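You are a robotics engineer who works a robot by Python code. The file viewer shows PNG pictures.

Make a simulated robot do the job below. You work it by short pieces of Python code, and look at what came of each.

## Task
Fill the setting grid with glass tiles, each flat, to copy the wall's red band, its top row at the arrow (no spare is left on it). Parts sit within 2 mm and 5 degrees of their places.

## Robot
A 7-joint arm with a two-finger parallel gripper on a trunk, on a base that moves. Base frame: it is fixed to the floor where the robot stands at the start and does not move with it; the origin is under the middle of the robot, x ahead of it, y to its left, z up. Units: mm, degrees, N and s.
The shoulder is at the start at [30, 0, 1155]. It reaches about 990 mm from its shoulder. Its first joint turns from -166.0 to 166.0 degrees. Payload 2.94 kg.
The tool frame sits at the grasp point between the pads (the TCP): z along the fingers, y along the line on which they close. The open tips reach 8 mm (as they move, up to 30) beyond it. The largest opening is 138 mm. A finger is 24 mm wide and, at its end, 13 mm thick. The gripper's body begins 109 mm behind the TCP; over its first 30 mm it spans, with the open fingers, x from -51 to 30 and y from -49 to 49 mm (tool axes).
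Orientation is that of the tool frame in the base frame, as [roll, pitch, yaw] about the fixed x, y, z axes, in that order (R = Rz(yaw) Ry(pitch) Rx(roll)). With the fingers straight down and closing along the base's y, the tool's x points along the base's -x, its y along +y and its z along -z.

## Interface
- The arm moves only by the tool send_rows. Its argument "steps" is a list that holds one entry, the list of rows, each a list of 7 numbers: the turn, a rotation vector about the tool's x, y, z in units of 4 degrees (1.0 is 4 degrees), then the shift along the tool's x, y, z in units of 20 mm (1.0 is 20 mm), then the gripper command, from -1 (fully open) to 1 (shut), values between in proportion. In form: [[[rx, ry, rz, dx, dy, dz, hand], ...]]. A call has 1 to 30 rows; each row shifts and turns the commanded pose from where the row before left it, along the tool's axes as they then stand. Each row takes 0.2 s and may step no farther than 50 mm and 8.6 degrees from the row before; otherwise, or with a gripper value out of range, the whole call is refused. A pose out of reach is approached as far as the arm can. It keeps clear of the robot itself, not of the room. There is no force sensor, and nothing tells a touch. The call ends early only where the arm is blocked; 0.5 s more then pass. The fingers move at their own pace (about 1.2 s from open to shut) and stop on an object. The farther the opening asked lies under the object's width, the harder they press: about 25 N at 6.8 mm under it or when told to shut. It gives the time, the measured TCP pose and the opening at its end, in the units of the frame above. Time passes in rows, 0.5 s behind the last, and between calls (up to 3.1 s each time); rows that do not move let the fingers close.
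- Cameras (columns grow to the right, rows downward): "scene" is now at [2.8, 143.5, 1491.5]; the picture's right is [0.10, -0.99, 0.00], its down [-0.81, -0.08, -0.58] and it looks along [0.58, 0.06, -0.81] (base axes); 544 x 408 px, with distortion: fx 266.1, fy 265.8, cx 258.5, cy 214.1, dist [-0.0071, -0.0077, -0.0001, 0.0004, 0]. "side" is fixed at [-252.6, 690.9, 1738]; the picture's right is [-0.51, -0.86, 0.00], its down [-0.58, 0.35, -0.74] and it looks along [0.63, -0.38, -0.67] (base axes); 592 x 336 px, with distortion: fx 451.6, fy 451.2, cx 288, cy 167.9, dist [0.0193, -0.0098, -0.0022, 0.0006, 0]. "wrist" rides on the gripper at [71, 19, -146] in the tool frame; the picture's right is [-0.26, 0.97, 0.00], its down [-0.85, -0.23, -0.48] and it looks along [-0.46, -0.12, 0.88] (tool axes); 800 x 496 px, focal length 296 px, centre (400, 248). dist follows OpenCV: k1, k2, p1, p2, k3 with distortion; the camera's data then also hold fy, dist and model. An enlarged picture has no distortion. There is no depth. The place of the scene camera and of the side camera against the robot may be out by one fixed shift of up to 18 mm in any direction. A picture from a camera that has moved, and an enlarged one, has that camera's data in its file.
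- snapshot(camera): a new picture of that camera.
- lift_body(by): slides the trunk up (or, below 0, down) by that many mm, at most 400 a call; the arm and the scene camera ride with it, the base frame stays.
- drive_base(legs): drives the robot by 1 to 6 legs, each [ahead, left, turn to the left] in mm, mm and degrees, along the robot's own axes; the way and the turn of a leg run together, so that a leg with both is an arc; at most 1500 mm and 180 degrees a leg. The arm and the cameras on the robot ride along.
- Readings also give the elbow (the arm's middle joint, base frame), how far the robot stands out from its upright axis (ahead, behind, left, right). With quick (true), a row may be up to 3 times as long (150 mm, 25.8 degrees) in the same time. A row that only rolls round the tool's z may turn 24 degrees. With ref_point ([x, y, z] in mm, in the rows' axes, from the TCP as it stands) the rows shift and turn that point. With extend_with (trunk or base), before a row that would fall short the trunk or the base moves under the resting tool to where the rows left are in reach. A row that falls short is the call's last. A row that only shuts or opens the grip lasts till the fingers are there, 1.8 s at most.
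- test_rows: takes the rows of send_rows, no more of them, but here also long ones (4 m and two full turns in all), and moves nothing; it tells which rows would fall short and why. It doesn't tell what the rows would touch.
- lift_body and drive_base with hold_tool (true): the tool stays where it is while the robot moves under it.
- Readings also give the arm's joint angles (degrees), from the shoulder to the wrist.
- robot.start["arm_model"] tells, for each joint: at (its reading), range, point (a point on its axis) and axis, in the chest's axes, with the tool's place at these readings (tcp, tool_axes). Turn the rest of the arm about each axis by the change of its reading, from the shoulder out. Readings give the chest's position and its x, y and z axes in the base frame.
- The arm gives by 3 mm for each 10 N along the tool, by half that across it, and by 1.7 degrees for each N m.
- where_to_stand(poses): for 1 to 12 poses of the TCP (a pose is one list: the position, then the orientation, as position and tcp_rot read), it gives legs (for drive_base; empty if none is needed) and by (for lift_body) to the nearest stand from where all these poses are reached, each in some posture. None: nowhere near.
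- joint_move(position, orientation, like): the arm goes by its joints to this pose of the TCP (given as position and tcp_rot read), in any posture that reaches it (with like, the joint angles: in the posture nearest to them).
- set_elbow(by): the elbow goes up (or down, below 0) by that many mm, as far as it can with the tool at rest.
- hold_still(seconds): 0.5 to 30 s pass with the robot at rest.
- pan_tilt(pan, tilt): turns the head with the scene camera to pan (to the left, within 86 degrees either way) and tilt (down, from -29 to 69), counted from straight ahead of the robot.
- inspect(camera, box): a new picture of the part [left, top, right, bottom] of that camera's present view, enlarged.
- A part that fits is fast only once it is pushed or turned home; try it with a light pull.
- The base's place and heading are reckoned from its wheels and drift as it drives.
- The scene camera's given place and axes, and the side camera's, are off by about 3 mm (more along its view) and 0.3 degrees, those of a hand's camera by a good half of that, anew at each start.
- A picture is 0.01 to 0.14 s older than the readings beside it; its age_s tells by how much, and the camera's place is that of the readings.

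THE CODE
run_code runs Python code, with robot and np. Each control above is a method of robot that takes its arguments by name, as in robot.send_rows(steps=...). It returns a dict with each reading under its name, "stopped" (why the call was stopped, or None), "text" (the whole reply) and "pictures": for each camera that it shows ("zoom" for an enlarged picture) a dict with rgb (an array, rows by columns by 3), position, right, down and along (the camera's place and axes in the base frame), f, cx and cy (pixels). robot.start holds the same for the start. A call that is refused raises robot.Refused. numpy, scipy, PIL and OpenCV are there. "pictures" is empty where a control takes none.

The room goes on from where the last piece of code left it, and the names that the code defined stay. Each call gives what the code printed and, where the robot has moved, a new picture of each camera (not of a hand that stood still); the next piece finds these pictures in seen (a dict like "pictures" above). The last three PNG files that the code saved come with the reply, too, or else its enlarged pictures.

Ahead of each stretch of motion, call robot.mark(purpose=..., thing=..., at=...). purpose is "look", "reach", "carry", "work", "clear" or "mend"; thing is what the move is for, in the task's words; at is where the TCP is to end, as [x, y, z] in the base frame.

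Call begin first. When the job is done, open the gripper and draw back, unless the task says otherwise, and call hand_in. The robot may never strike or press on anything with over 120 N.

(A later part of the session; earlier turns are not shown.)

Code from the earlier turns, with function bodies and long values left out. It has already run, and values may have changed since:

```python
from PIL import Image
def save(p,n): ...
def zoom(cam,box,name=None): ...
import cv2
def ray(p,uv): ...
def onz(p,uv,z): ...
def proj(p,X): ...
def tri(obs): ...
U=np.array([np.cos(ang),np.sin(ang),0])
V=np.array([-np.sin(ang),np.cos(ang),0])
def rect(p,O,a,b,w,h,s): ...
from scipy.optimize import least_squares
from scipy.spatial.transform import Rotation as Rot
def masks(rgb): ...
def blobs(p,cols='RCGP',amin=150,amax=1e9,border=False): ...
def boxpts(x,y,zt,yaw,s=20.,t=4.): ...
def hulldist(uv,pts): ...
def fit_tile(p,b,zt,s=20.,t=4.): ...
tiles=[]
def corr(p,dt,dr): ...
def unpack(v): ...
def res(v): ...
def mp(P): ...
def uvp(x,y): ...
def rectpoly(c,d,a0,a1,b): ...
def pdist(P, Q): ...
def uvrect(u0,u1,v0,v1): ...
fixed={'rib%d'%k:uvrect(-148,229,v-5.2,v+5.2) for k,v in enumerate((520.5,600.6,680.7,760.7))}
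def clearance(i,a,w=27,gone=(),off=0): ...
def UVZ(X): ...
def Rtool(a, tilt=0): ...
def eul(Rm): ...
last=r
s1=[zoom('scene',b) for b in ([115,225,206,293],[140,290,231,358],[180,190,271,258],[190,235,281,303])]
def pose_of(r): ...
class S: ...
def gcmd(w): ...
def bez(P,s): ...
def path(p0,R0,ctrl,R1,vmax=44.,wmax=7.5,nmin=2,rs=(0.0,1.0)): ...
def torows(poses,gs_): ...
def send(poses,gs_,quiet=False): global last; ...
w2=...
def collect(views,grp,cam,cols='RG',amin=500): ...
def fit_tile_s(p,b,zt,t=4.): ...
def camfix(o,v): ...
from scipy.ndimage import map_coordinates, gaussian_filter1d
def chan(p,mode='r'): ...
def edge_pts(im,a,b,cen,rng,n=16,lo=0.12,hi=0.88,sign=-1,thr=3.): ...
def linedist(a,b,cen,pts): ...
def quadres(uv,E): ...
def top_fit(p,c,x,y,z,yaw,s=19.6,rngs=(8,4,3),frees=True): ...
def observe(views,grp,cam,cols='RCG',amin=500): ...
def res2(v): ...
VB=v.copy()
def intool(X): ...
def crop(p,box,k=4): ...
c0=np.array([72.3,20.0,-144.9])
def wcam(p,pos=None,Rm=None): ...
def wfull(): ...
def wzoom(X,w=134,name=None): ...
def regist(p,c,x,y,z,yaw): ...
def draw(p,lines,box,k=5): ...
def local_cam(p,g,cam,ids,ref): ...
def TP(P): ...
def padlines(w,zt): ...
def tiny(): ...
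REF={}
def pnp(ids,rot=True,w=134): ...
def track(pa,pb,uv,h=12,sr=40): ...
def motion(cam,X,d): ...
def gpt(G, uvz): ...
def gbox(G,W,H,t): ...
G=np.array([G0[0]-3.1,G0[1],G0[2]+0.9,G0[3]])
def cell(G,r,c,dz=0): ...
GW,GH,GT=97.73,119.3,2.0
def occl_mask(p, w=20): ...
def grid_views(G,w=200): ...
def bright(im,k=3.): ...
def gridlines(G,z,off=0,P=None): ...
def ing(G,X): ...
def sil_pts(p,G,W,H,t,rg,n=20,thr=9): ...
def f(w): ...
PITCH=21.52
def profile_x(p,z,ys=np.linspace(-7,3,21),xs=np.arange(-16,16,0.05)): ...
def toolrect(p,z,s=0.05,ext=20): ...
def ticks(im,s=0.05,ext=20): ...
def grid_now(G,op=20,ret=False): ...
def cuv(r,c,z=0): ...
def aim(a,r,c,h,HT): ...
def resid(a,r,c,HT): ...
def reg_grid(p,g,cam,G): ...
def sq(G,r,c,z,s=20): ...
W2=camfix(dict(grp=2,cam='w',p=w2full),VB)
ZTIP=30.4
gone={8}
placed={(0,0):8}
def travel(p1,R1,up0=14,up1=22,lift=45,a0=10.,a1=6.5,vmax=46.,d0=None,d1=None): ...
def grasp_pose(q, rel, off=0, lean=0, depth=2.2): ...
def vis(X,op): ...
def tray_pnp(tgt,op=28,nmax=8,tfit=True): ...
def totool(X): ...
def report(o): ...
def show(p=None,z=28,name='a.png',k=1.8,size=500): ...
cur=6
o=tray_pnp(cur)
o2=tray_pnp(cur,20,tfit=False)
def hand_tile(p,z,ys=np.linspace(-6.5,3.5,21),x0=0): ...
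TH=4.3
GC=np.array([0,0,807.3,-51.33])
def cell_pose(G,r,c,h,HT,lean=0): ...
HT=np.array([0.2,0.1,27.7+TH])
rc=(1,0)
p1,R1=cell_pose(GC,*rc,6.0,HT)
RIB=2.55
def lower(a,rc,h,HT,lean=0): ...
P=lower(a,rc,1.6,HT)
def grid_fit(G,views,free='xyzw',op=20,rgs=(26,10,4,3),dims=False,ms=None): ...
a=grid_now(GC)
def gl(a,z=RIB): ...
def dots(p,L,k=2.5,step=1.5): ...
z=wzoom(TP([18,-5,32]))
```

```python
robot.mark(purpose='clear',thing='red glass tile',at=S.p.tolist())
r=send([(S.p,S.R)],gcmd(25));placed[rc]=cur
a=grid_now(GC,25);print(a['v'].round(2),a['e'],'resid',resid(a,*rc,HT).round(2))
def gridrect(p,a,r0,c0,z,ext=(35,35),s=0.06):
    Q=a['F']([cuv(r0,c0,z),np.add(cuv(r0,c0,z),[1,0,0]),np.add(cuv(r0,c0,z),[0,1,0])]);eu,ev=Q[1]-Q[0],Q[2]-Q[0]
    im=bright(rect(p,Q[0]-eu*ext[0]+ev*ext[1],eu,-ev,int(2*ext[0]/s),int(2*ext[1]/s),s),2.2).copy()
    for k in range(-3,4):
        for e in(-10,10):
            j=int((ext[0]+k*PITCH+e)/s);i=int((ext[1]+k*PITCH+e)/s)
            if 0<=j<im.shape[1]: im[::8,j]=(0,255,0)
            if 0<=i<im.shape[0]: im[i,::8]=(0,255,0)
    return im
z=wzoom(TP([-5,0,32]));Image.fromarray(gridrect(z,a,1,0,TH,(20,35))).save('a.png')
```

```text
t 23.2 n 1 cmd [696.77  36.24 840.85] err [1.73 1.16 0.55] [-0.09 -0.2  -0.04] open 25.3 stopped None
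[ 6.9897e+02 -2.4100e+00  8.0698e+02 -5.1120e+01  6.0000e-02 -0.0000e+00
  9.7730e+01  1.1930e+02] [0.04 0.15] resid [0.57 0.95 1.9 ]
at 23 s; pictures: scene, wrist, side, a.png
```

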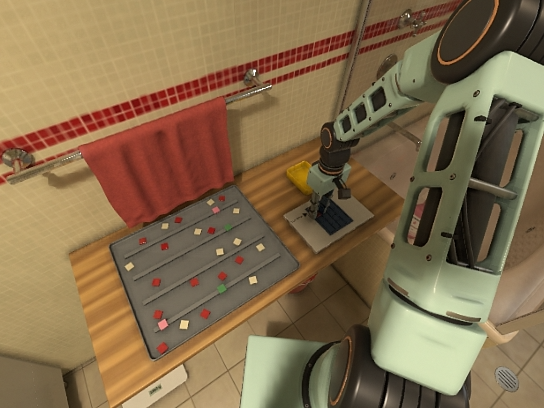

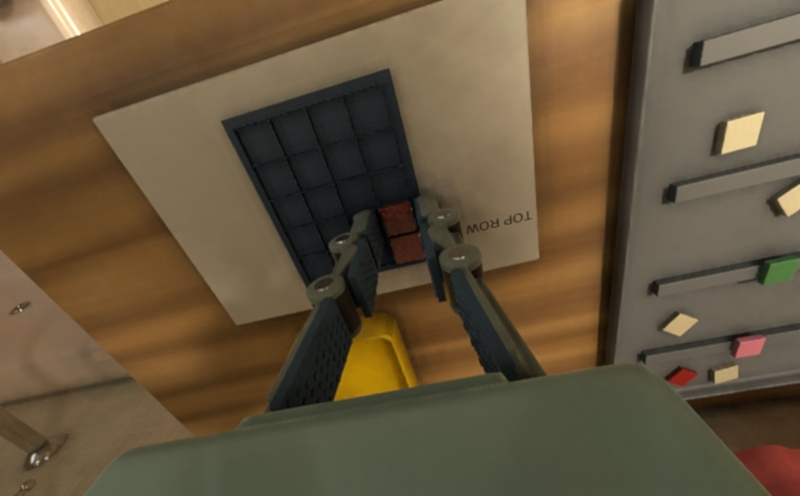

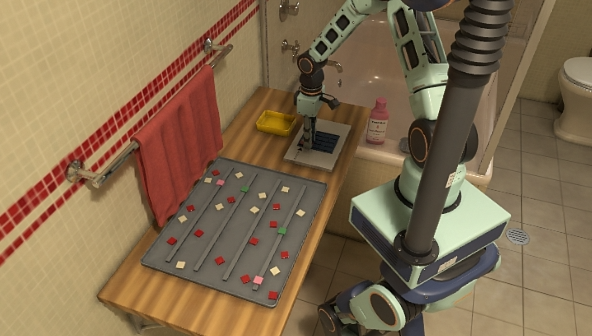

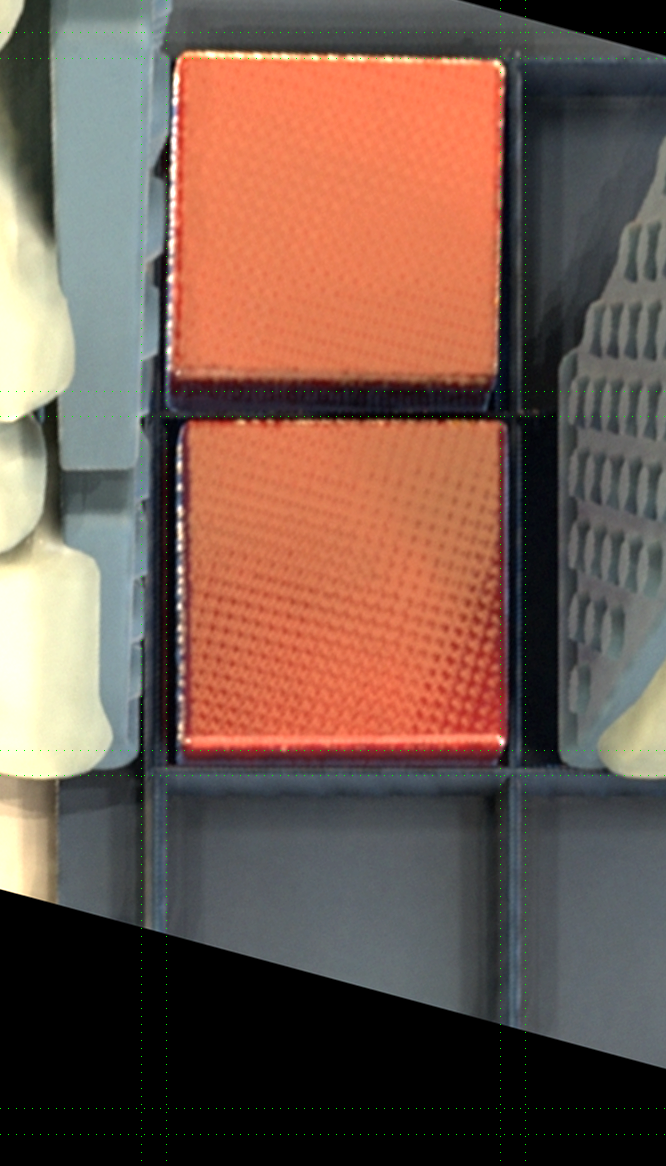

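```python
pz=camfix(dict(grp=0,cam='d',p=zoom('side',[235,25,405,170])),VB);pz=corr(pz,np.array([-2.0,1.0,1.0]),np.zeros(3))
im=rect(pz,TP([-120,49,-360]),S.R[:,0],S.R[:,2],480,800,0.5).copy()
im2=rect(pz,TP([-120,0,-360]),S.R[:,0],S.R[:,2],480,800,0.5).copy()
for I in(im,im2):
    for x_ in(-75,-51,-25,0,30): I[::5,int((x_+120)/0.5)]=(0,255,0) if x_!=-51 else (0,255,255)
    for z_ in(-272,-200,-109,0): I[int((z_+360)/0.5),::5]=(0,255,0)
Image.fromarray(np.hstack([im,im2])).save('a.png')
```

```text
at 23 s; pictures: a.png
```

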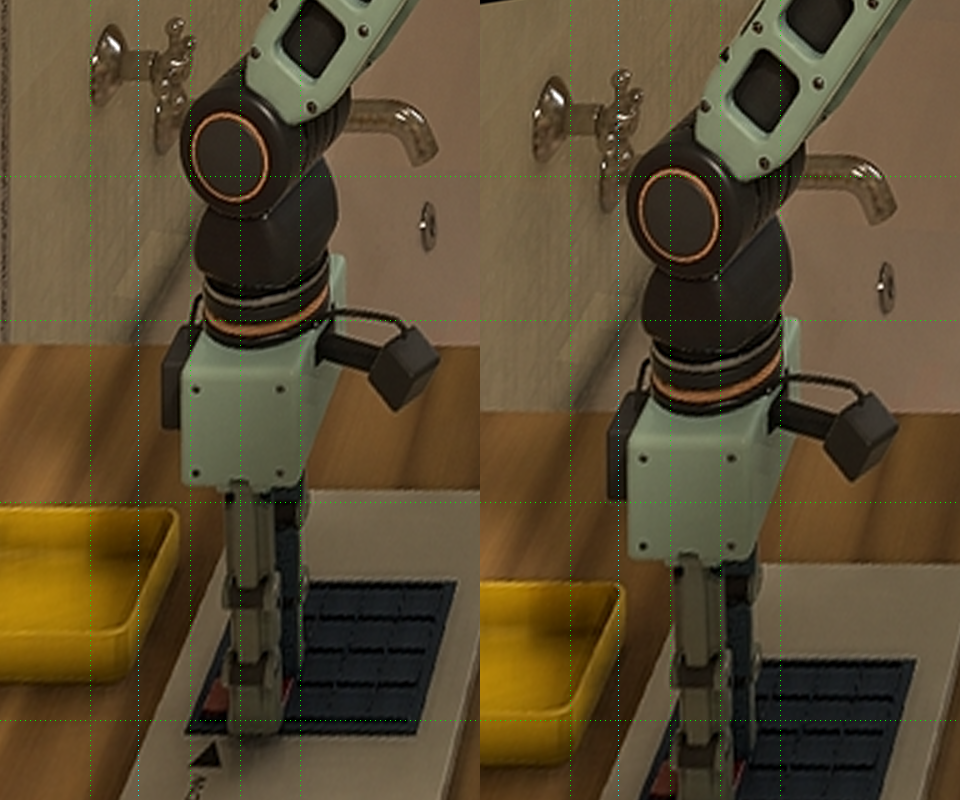

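```python
COL={'R':'red','C':'cream'}
def name(i): return COL[tiles[i]['c']]+' glass tile'
def clear_of(p,Rm,i,w):
    # clearance of the finger ends from ribs, rim and other tiles
    mid=p+Rm@[0,0,ZTIP];d=Rm[:2,1]/np.linalg.norm(Rm[:2,1]);F=[rectpoly(mid[:2],s*d,10,w/2+13,12) for s in(1,-1)]
    ob=dict(fixed)
    for j in REF:
        if j!=i and j not in gone: ob['t%d'%j]=boxpts(*REF[j])[:4,:2]
    return sorted((round(min(pdist(f,P) for f in F),1),k) for k,P in ob.items())[:2]
def reach(i,rel,off=0,w=27,lean=0,depth=1.9,hover=0,**kw):
    global cur,o
    cur=i;p1,R1=grasp_pose(REF[i],rel,off,lean,depth);print('clear',clear_of(p1,R1,i,w),'V',(p1@V).round(1))
    p1=p1+[0,0,hover];robot.mark(purpose='reach',thing=name(i),at=p1.tolist())
    P=travel(p1,R1,**kw);send(P,[S.g]*2+[gcmd(w)]*(len(P)-2))
    o=tray_pnp(cur,w);report(o);return o
def close():
    global HT,o2
    robot.mark(purpose='reach',thing=name(cur),at=S.p.tolist())
    r=send([(S.p,S.R)],gcmd(16.5));o2=tray_pnp(cur,20,tfit=False)
    X=o2['map'][:3]+(o['q'][:3]-o['map'][:3]);t=totool(X);t0=totool(o['q'])
    t=(t+t0)/2;t[1]=0.1;HT=t+S.R.T@[0,0,-TH];print('HT',HT.round(2),'top z before/after',t0[2].round(2),totool(X)[2].round(2));return r
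def sidecheck(name_='b.png'):
    zd=zoom('side',[285,118,350,155]);qd,vd=reg_grid(zd,0,'d',G)
    L=[(sq(vd,r_,c_,TH,19.6),(0,255,255)) for r_,c_ in placed]
    Image.fromarray(draw(dict(qd,rgb=bright(qd['rgb'],1.6)),L,(100,80,510,330),2)).save(name_);return qd,vd
o=reach(7,-15,off=9);show();qd,vd=sidecheck()
```

```text
clear [(np.float64(16.3), 'rib3'), (np.float64(16.7), 'rib2')] V 720.9
t 27.3 n 18 cmd [535.95 483.71 826.2 ] err [ 0.55  1.09 -1.3 ] [ 0.04 -0.09  0.02] open 27.3 stopped None
refs [11, 14, 16, 21, 18, 19] rms 0.06 sz 0.18 cam err [ 0.1  -0.41 -0.02 -0.04 -0.1   0.01] | map in tool [-8.86  0.63 28.61] seen in tool [-8.94  0.62 28.61] yaw off -0.2 [0, 16, 16, 13]
at 27 s; pictures: scene, wrist, side, a.png, b.png
```

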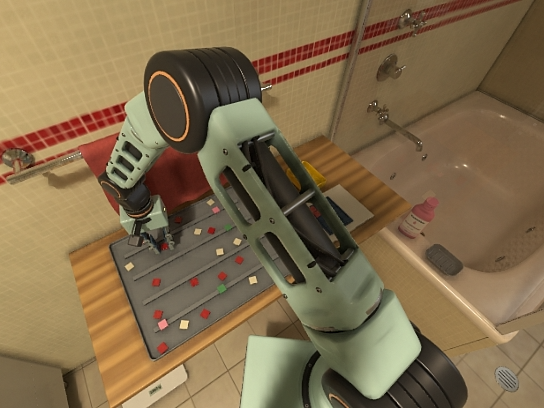

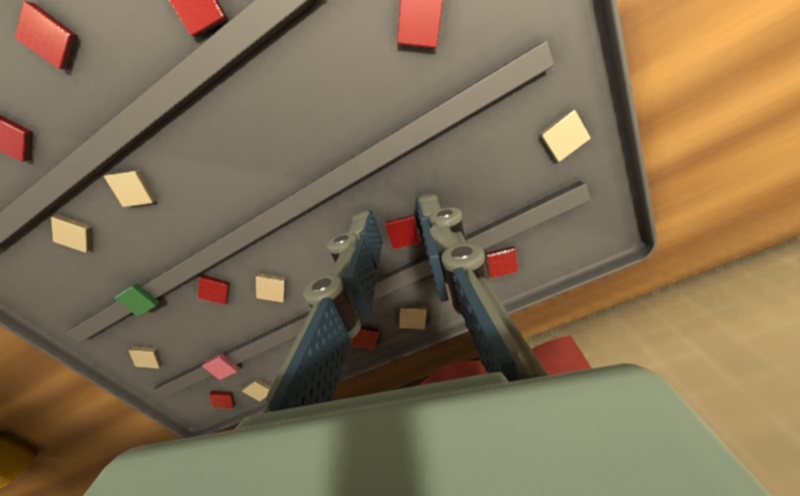

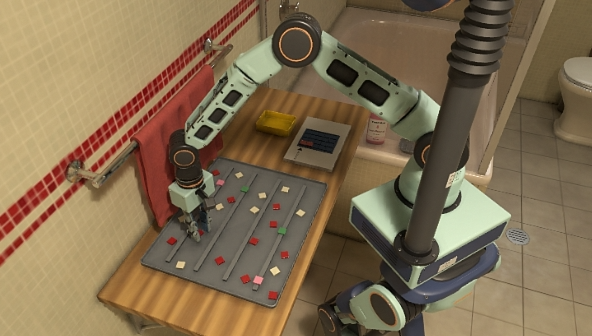

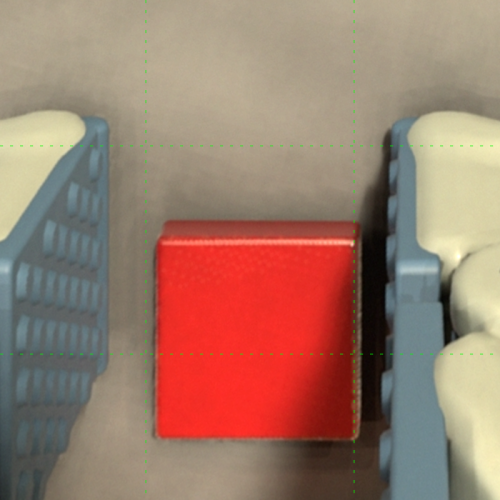

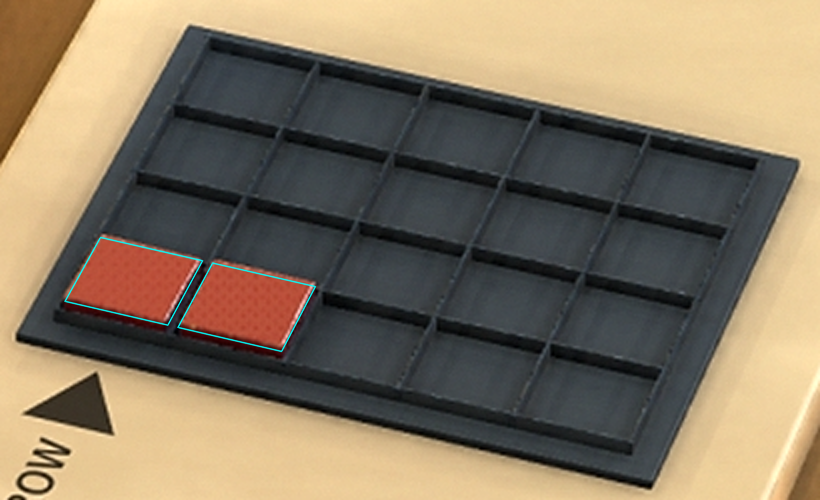

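```python
def side_meas(qd,vd,cells=None):
    out={}
    for rc_ in (cells or placed):
        X=cell(vd,*rc_,TH);t=top_fit(qd,'R',X[0],X[1],X[2],vd[3],19.4,rngs=(4,3,2.5),frees=True)
        if t: d=ing(vd,np.r_[t['v'][:2],X[2]])[0][:2]-cuv(*rc_)[:2];out[rc_]=np.r_[d,t['v'][2]-vd[3],t['v'][3]].round(2)
    return out
print(side_meas(qd,vd))
X=cell(vd,0,0,TH);print(ing(vd,onz(qd,proj(qd,X+[0,0,1]),X[2]))[0]-ing(vd,X)[0])
close();show(z=28.6)
```

```text
{(0, 0): array([ 0.6 ,  0.31, -1.5 , 19.62]), (1, 0): array([ 1.01, -0.05,  0.28, 19.56])}
[1.17479385e+00 3.80488986e-01 1.13686838e-13]
t 27.8 n 1 cmd [535.95 483.71 826.2 ] err [ 1.85 -0.21  1.8 ] [ 0.04 -0.09  0.02] open 16.7 stopped None
HT [-8.73  0.1  33.55] top z before/after 28.61 29.89
at 28 s; pictures: scene, wrist, side, a.png
```

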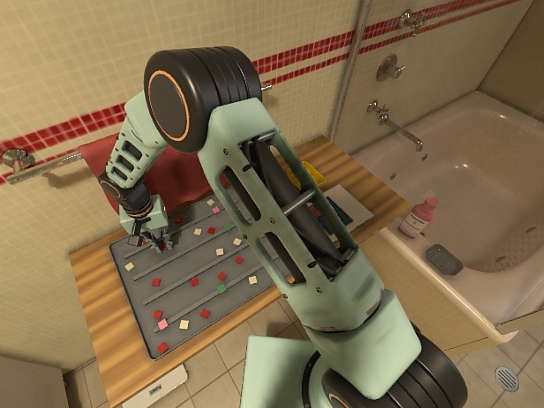

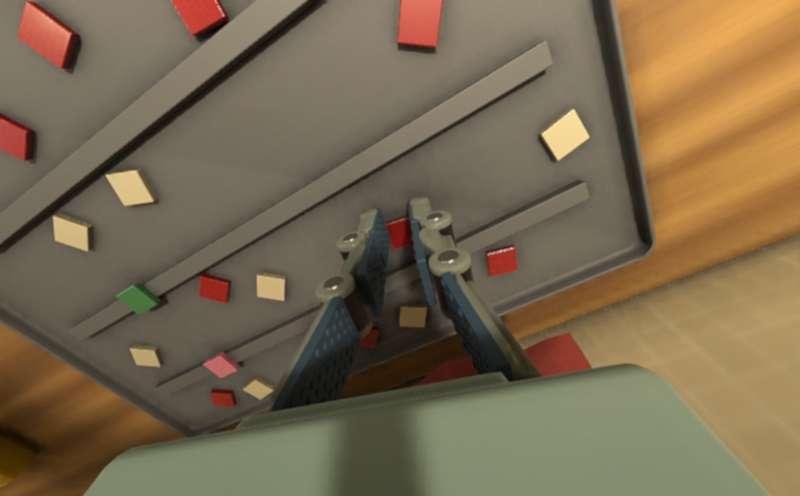

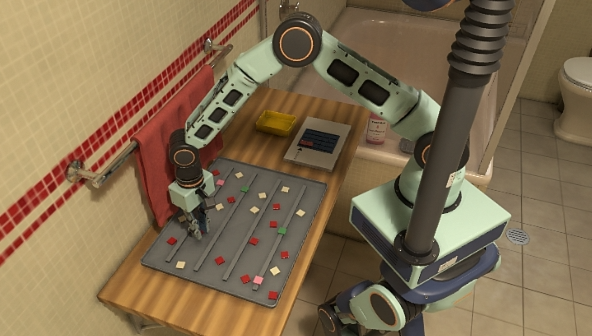

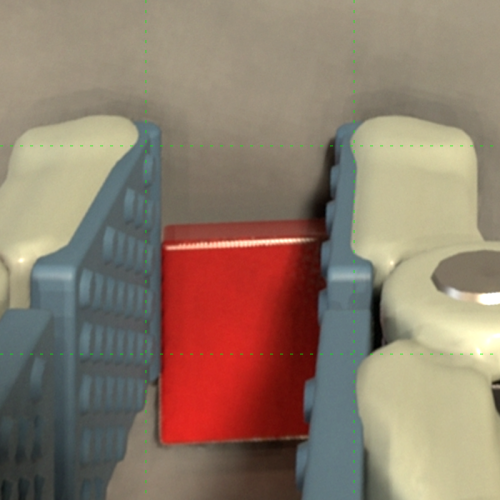

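```python
p0=S.p.copy();p1=p0+[0,0,-1.3]+S.R[:,1]*0.6
robot.mark(purpose='mend',thing=name(cur),at=p1.tolist())
r=send([(p0+[0,0,2.0],S.R),(p0+[0,0,2.0],S.R),(p0+[0,0,1.0],S.R),(p1,S.R)],gcmd(27))
o=tray_pnp(cur,27);report(o);show(z=27.3)
```

```text
t 28.9 n 4 cmd [535.7  484.26 824.9 ] err [0.8  0.94 0.8 ] [ 0.04 -0.09  0.02] open 26.6 stopped None
refs [11, 14, 16, 21, 18, 19] rms 0.06 sz 0.18 cam err [ 0.35  0.06  0.2  -0.01 -0.12 -0.01] | map in tool [-8.34 -0.31 27.57] seen in tool [-8.51 -0.82 27.57] yaw off -1.3 [5, 8, 0, 14]
at 29 s; pictures: scene, wrist, side, a.png
```

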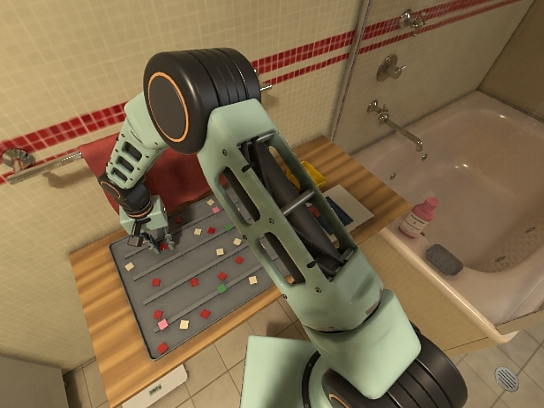

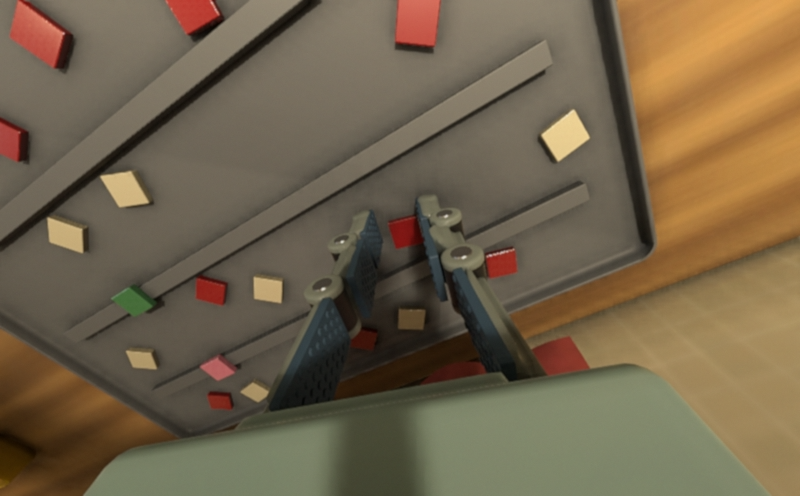

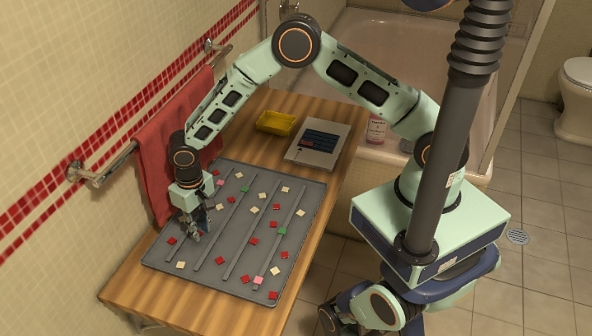

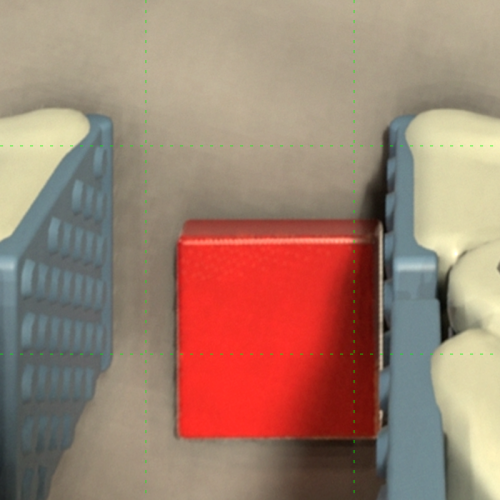

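```python
close();show(z=27.5)
```

```text
t 29.6 n 1 cmd [535.7  484.26 824.9 ] err [0.8  0.94 0.8 ] [ 0.04 -0.09  0.02] open 19.4 stopped None
HT [-8.5   0.1  31.87] top z before/after 27.57 27.58
at 30 s; pictures: scene, wrist, side, a.png
```

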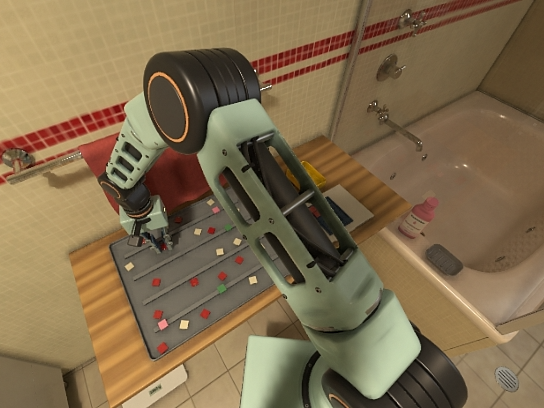

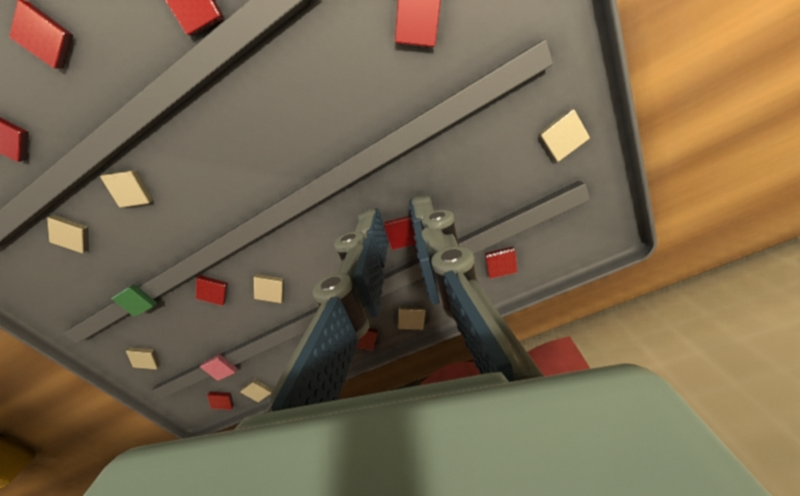

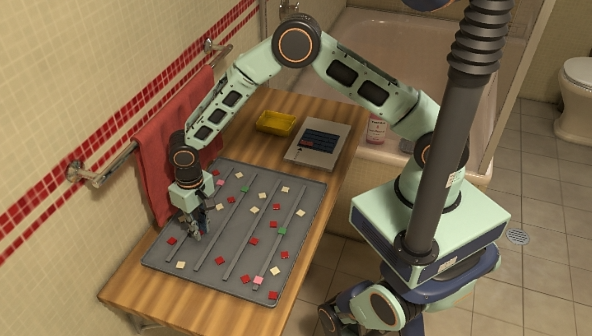

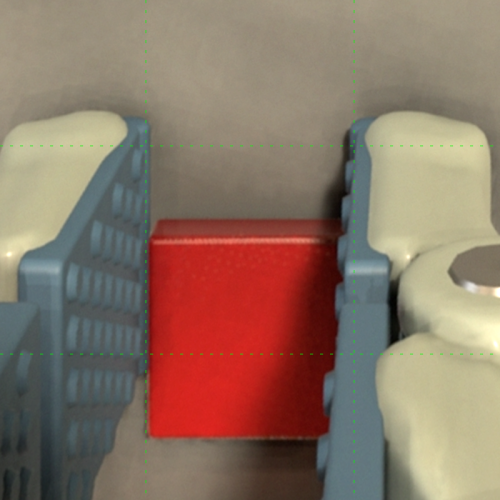

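```python
def inhand(p=None,lean=0):
    # offsets of the held tile's near and far outline against HT, measured on its own top plane
    p=p or wzoom(TP(HT));Rl=Rot.from_rotvec([0,np.radians(lean),0]).as_matrix();top=HT+Rl@[0,0,-TH];cl=Rl.T@(c0-top)
    xs=np.arange(-14,16,0.05);ys=np.linspace(-6.5,2.5,19)
    P=np.array([top+Rl@[x,y,0] for x in xs for y in ys]);uv=proj(p,TP(P))-0.5
    pr=np.array([map_coordinates(p['rgb'][...,k].astype(float),[uv[:,1],uv[:,0]],order=1).reshape(len(xs),len(ys)).mean(1) for k in range(3)]).T
    g=np.gradient(gaussian_filter1d(pr[:,0],1.5),0.05);H=-cl[2]
    k=lambda t:0.5*(1+t-np.hypot(1,t))
    tn=(cl[0]-10)/(H+TH);tf=(cl[0]+10)/H
    en=10+TH*tn-k(tn)+0.1;ef=-10+k(tf)+0.05
    def pk(c,sg,rg=1.2):
        m=np.abs(xs-c)<rg;j=np.argmax(sg*g[m]);return xs[m][j]-c,(sg*g[m])[j]
    return np.round(np.r_[pk(en,-1,0.9),pk(ef,1)],2),p
def hover(rc_,h=6.0,lean=0,**kw):
    global rc,a
    rc=rc_;p1,R1=cell_pose(GC,*rc,h,HT,lean);robot.mark(purpose='carry',thing=name(cur),at=p1.tolist())
    kw.setdefault('up1',16);send(travel(p1,R1,**kw),S.g);gone.add(cur);look(lean)
def look(lean=0,op=20):
    global a,zp
    a=grid_now(GC,op);ih,zp=inhand(lean=lean)
    print('grid',a['v'][3:6].round(2),a['e'],'off',(a['F'](cuv(*rc))[0]-cell(GC,*rc)).round(2),'resid',resid(a,*rc,HT).round(2),'inhand',ih)
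def view(z=TH,name_='a.png',ext=(24,24)):
    p=wzoom(cell(GC,*rc,3));Image.fromarray(cv2.resize(gridrect(p,a,*rc,z,ext),(560,560),interpolation=cv2.INTER_AREA)).save(name_)
def down(h,lean=0):
    P=lower(a,rc,h,HT,lean);robot.mark(purpose='carry',thing=name(cur),at=P[-1][0].tolist());send(P,S.g);look(lean)
def release(w=25):
    global a
    robot.mark(purpose='clear',thing=name(cur),at=S.p.tolist());send([(S.p,S.R)],gcmd(w));placed[rc]=cur
    a=grid_now(GC,w);print('after release resid',resid(a,*rc,HT).round(2));view()
GC[:3]+=[0.05,-0.35,-0.15];GC[3]=-51.2
hover((1,2));show(zp,z=HT[2]-TH)
```

```text
t 33.7 n 18 cmd [716.77  -2.35 845.02] err [ 0.63  0.15 -0.82] [-0.08 -0.06  0.1 ] open 19.4 stopped None
grid [-5.126e+01  4.000e-02 -7.000e-02] [0.04 0.1 ] off [-0.72  0.36  0.25] resid [0.73 0.33 5.75] inhand [-1.6000e-01  1.2671e+02 -5.0000e-02  3.8457e+02]
at 34 s; pictures: scene, wrist, side, a.png
```

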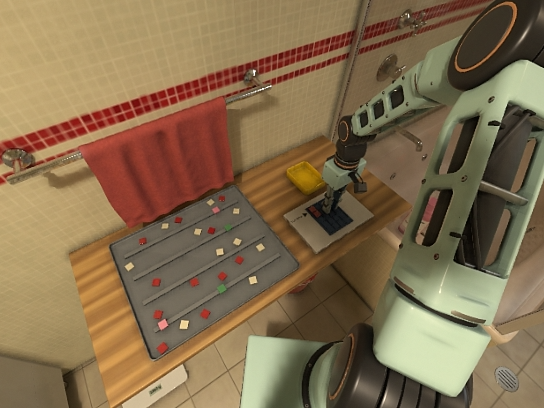

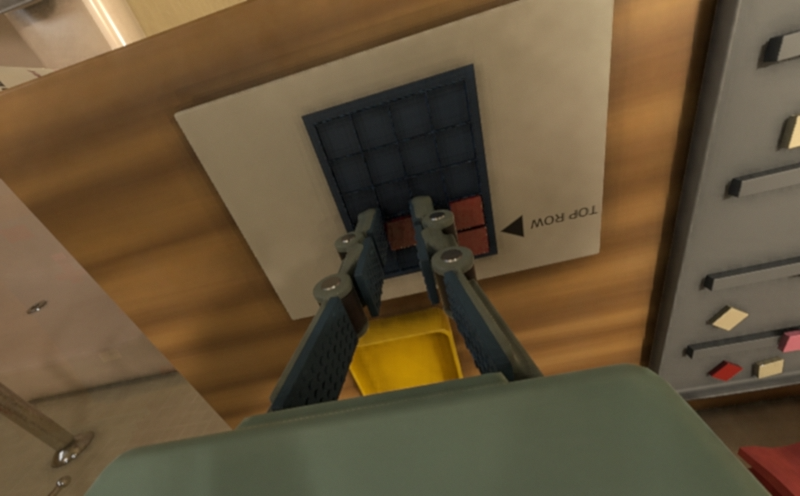

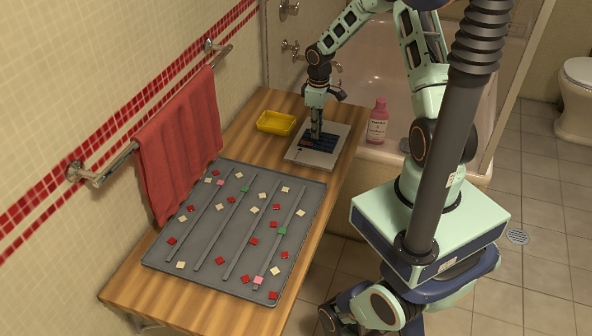

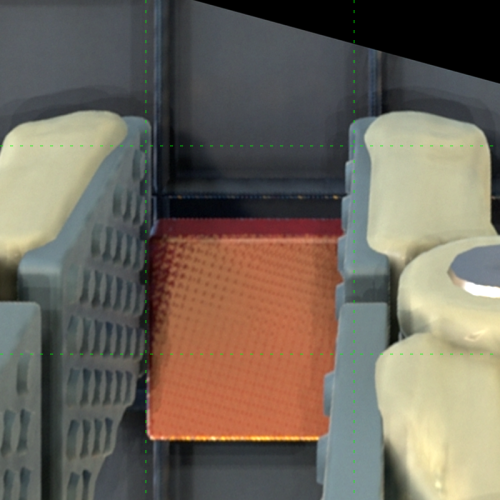

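```python
np.set_printoptions(suppress=True)
HT[0]-=0.1
def setin(h=None,lean=0,tol=0.45):
    h=RIB+0.4-(HT[2]-ZTIP) if h is None else h
    down(h,lean);e=resid(a,*rc,HT)
    if np.abs(e[:2]).max()<tol and e[2]<h+0.8: release()
    else: print('NOT released');show(zp,z=HT[2]-TH)
setin()
```

```text
t 34.6 n 3 cmd [715.97  -2.04 840.75] err [ 0.13  0.94 -0.05] [-0.08 -0.06  0.16] open 19.4 stopped None
grid [-51.33   0.03  -0.06] [0.03 0.11] off [-0.27  0.06  0.04] resid [-0.51 -0.16  1.69] inhand [ -0.11  63.42   0.05 337.52]
NOT released
at 35 s; pictures: scene, wrist, side, a.png
```

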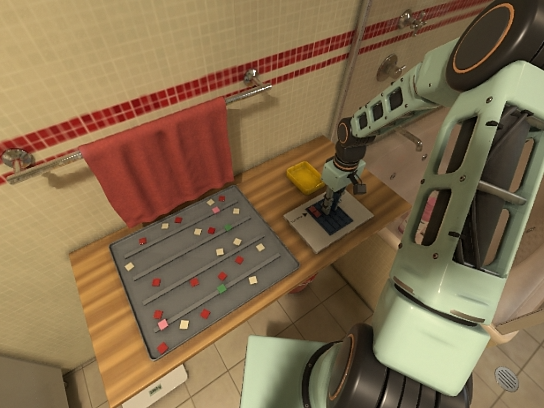

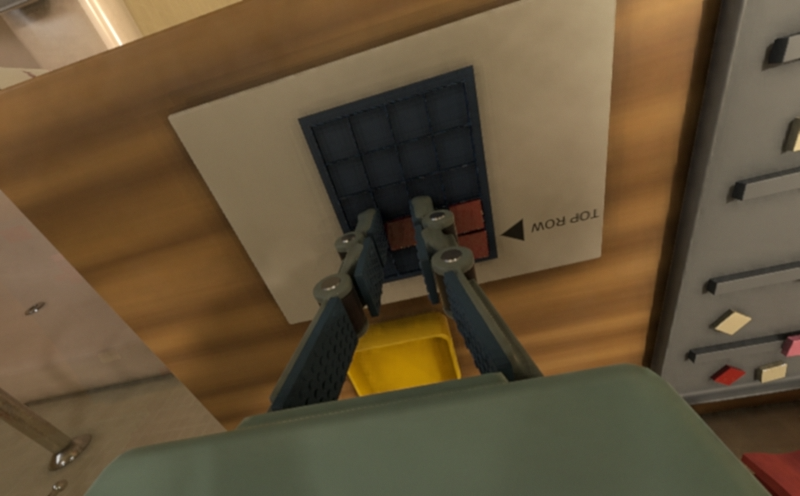

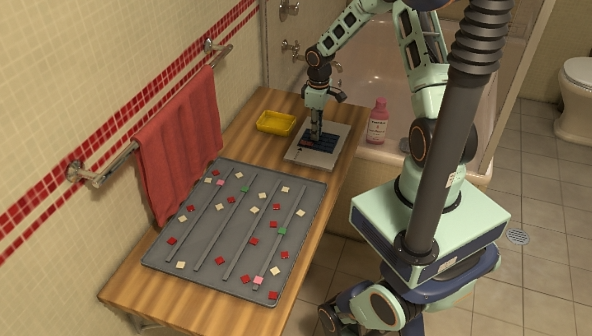

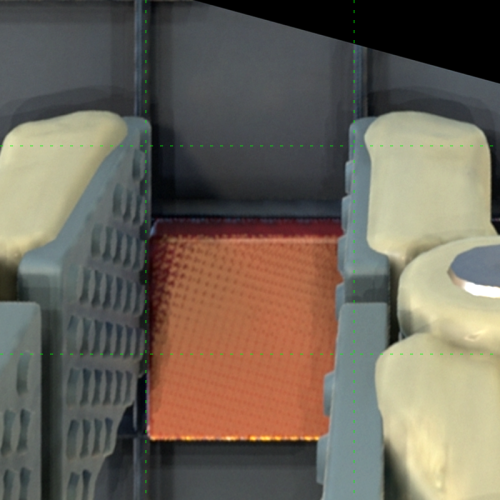

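```python
release()
def lower(a,rc,h,HT,lean=0,gain=0.75):
    Q=a['F']([cuv(*rc,h),np.add(cuv(*rc,h),[10,0,0])]);d=Q[1]-Q[0];az=np.degrees(np.arctan2(d[1],d[0]))
    tgt=gain*Q[0]+(1-gain)*cell(GC,*rc,h);az=gain*az+(1-gain)*GC[3]
    R1=Rtool(az+180,-lean);p1=tgt-R1@HT;dz=S.p[2]-p1[2]
    return [(np.r_[p1[:2],S.p[2]-0.3*dz],R1),(np.r_[p1[:2],S.p[2]-0.8*dz],R1),(p1,R1)]
```

```text
t 35.1 n 1 cmd [715.97  -2.04 840.75] err [0.13 0.74 0.15] [-0.08 -0.06  0.16] open 25.3 stopped None
after release resid [-0.29 -0.29  1.84]
at 35 s; pictures: scene, wrist, side, a.png
```

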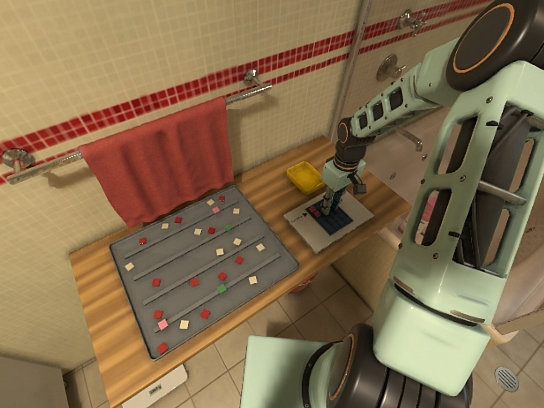

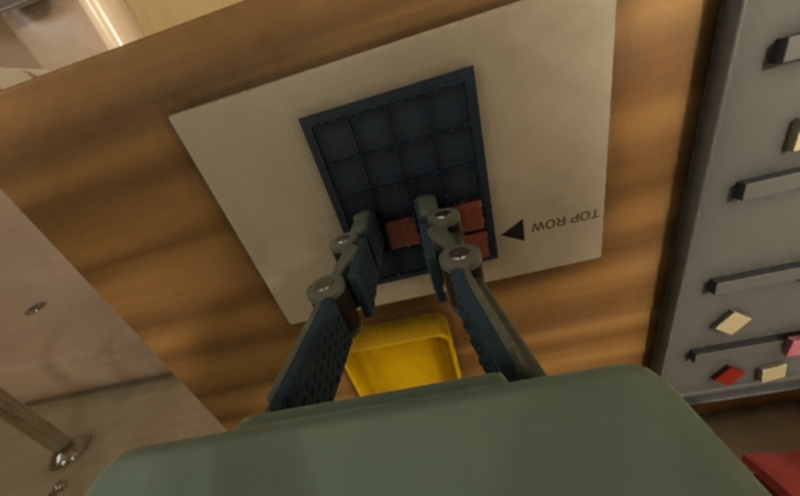

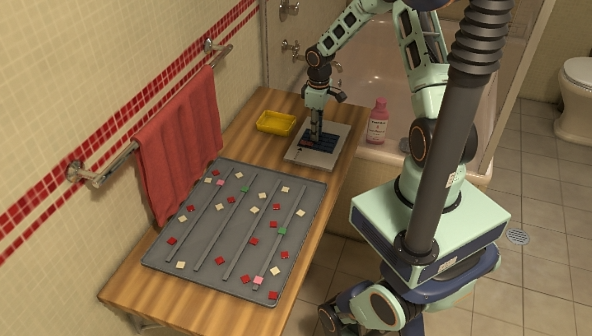

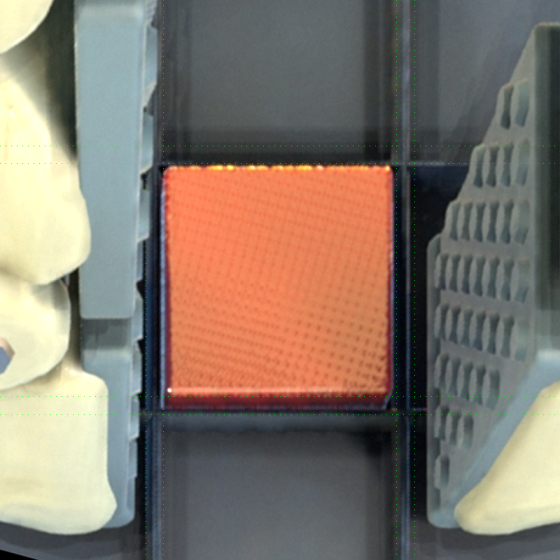

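```python
def pick(i,rel,off=0,w=27,depth=2.95,**kw):
    o=reach(i,rel,off,w,depth=depth,**kw);t=totool(o['q'])
    if 26.3<t[2]<27.95 and abs(t[1])<2.5 and abs(t[0]+off)<2.5:
        r=close();show(z=HT[2]-TH,size=400)
    else: print('NOT closed');show(z=t[2])
pick(12,48,off=4)
```

```text
clear [(np.float64(4.6), 'rib2'), (np.float64(9.5), 'rib3')] V 718.3
t 38.8 n 16 cmd [603.54 396.   825.15] err [1.56 0.8  0.15] [-0.19  0.21 -0.13] open 27.4 stopped None
refs [14, 21, 16, 20, 19, 3, 2] rms 0.10 sz 0.16 cam err [ 0.38 -0.31  0.24 -0.15  0.11 -0.15] | map in tool [-4.81  0.29 27.45] seen in tool [-4.7   0.25 27.45] yaw off -0.0 [0, 16, 16, 16]
t 39.6 n 1 cmd [603.54 396.   825.15] err [1.56 0.8  0.15] [-0.19  0.21 -0.13] open 19.6 stopped None
HT [-4.68  0.1  31.75] top z before/after 27.45 27.46
at 40 s; pictures: scene, wrist, side, a.png
```

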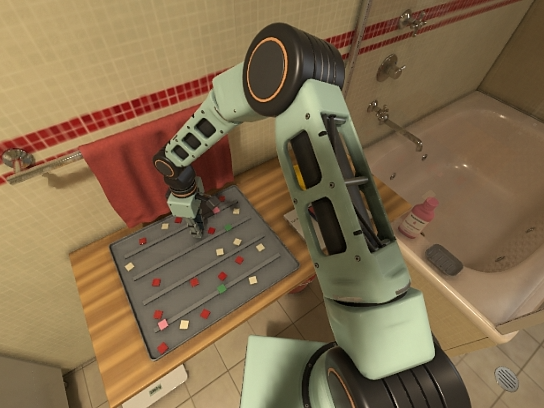

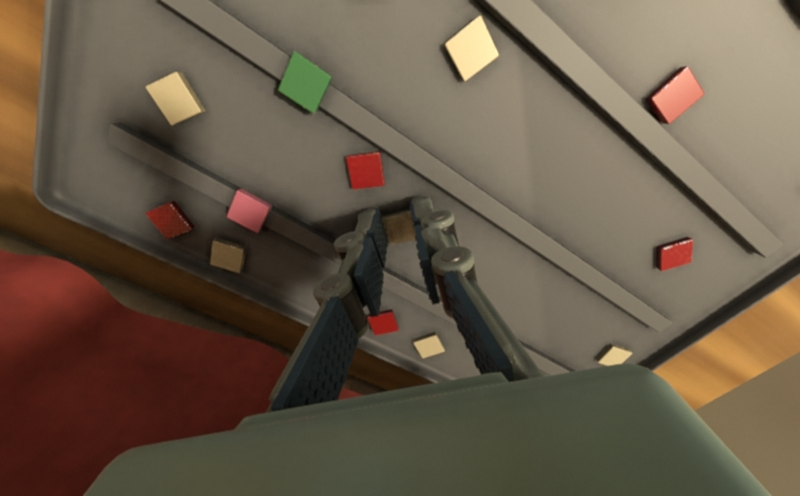

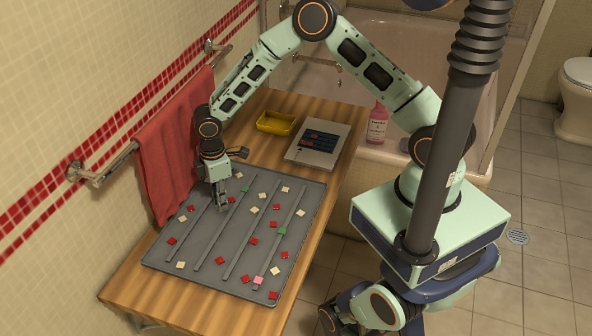

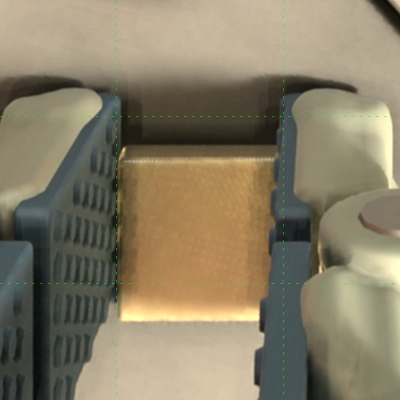

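```python
def place(rc_,h=None,hh=6.0,**kw):
    global HT
    hover(rc_,hh,**kw);ih,_=inhand(zp)
    if last['opening']>18.8 and abs(ih[0])<0.5 and abs(ih[2])<0.5 and a['e'][1]<0.4:
        HT[0]+=(ih[0]+ih[2])/2*0.7;setin(h)
    else: print('CHECK');show(zp,z=HT[2]-TH)
def setin(h=None,lean=0,tol=0.45):
    h=RIB+0.4-(HT[2]-ZTIP) if h is None else h
    down(h,lean);e=resid(a,*rc,HT);ih,_=inhand(zp,lean)
    inside=e[2]<RIB-0.55 and np.abs(e[:2]).max()<0.8 and abs(ih[2])<0.3
    if inside or (np.abs(e[:2]).max()<tol and e[2]<h+0.8): release()
    else: print('NOT released');show(zp,z=HT[2]-TH)
place((2,0))
```

```text
t 43.1 n 16 cmd [676.01  20.1  844.9 ] err [ 1.09  0.9  -0.7 ] [-0.02 -0.14 -0.1 ] open 19.6 stopped None
grid [-51.11   0.11  -0.08] [0.03 0.14] off [-0.22  0.05  0.45] resid [0.17 0.14 5.55] inhand [ -0.33 193.54  -0.19 275.29]
t 44.0 n 3 cmd [675.71  20.02 840.84] err [ 0.09 -0.12 -1.44] [-0.02 -0.14 -0.17] open 19.6 stopped None
grid [-51.07   0.08  -0.09] [0.03 0.09] off [-0.23  0.28  0.35] resid [ 0.24 -0.1   1.59] inhand [ -0.13  50.8   -0.04 306.49]
t 44.5 n 1 cmd [675.71  20.02 840.84] err [ 0.09 -0.22 -1.04] [-0.09 -0.2  -0.17] open 25.0 stopped None
after release resid [ 0.32 -0.17  1.99]
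at 45 s; pictures: scene, wrist, side, a.png
```

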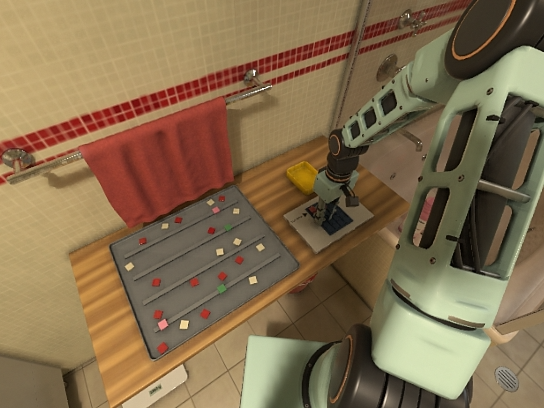

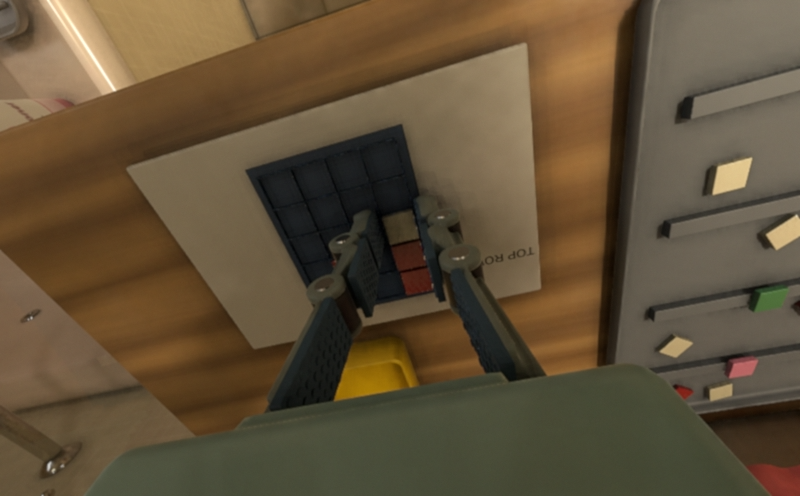

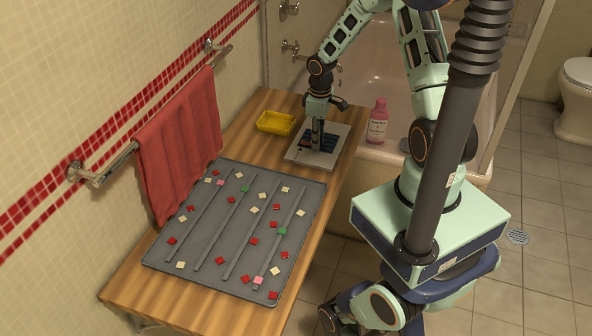

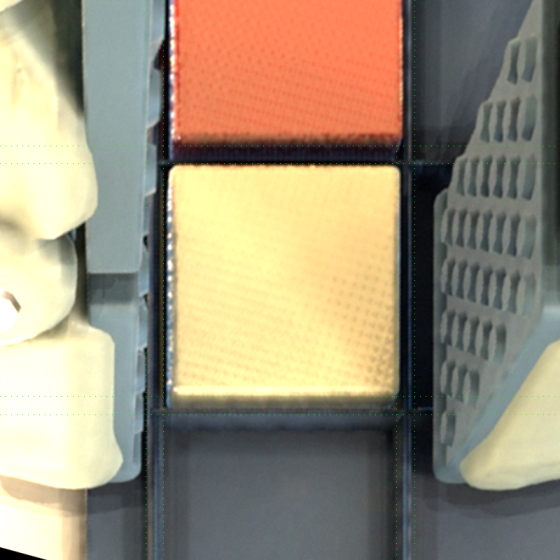

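```python
print([(i,round(REF[i][:3]@U,1),round(REF[i][:3]@V,1)) for i in (27,21,8,22,5)])
Wc=corr(W2,np.array([-3.1,-0.05,0.3]),np.zeros(3))
S1=[corr(camfix(dict(grp=1,cam='s',p=p),VB),np.array([-3.1,-0.05,0.3]),np.zeros(3)) for p in s1]
def prof_v(p,u,z,v0,v1):
    vs=np.arange(v0,v1,0.1);P=np.array([U*(u+du)+V*v_+[0,0,z] for v_ in vs for du in np.linspace(-6,6,13)]);uv=proj(p,P)-0.5
    return vs,map_coordinates(chan(p,'l'),[uv[:,1],uv[:,0]],order=1,cval=np.nan).reshape(len(vs),-1).mean(1)
zr=797.7-TH+7
def overlay_uv(p,u0,u1,v0,v1,z,s=0.15):
    im=bright(rect(p,U*u0+V*v1+[0,0,z],U,-V,int((u1-u0)/s),int((v1-v0)/s),s),1.5).copy()
    for vv in range(int(np.ceil(v0/10))*10,int(v1),10): im[int((v1-vv)/s)-1,::6]=(0,255,0);cv2.putText(im,str(vv),(0,int((v1-vv)/s)),0,0.4,(0,0,255))
    for uu in range(int(np.ceil(u0/10))*10,int(u1),10): im[::6,int((uu-u0)/s)]=(0,255,0);cv2.putText(im,str(uu),(int((uu-u0)/s),10),0,0.35,(0,0,255))
    return im
Image.fromarray(overlay_uv(S1[1],-190,-10,440,570,zr)).save('a.png')
Image.fromarray(np.vstack([overlay_uv(corr(camfix(dict(grp=2,cam='w',p=p),VB),np.array([-3.1,-0.05,0.3]),np.zeros(3)),60,190,*b,zr) for p,b in((w2[4],(665,725)),(w2[1],(585,645)))])).save('b.png')
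```

```text
[(27, np.float64(42.4), np.float64(518.9)), (21, np.float64(153.1), np.float64(678.7)), (8, np.float64(27.0), np.float64(680.3)), (22, np.float64(153.7), np.float64(758.9)), (5, np.float64(-123.1), np.float64(518.7))]
at 45 s; pictures: a.png, b.png
```

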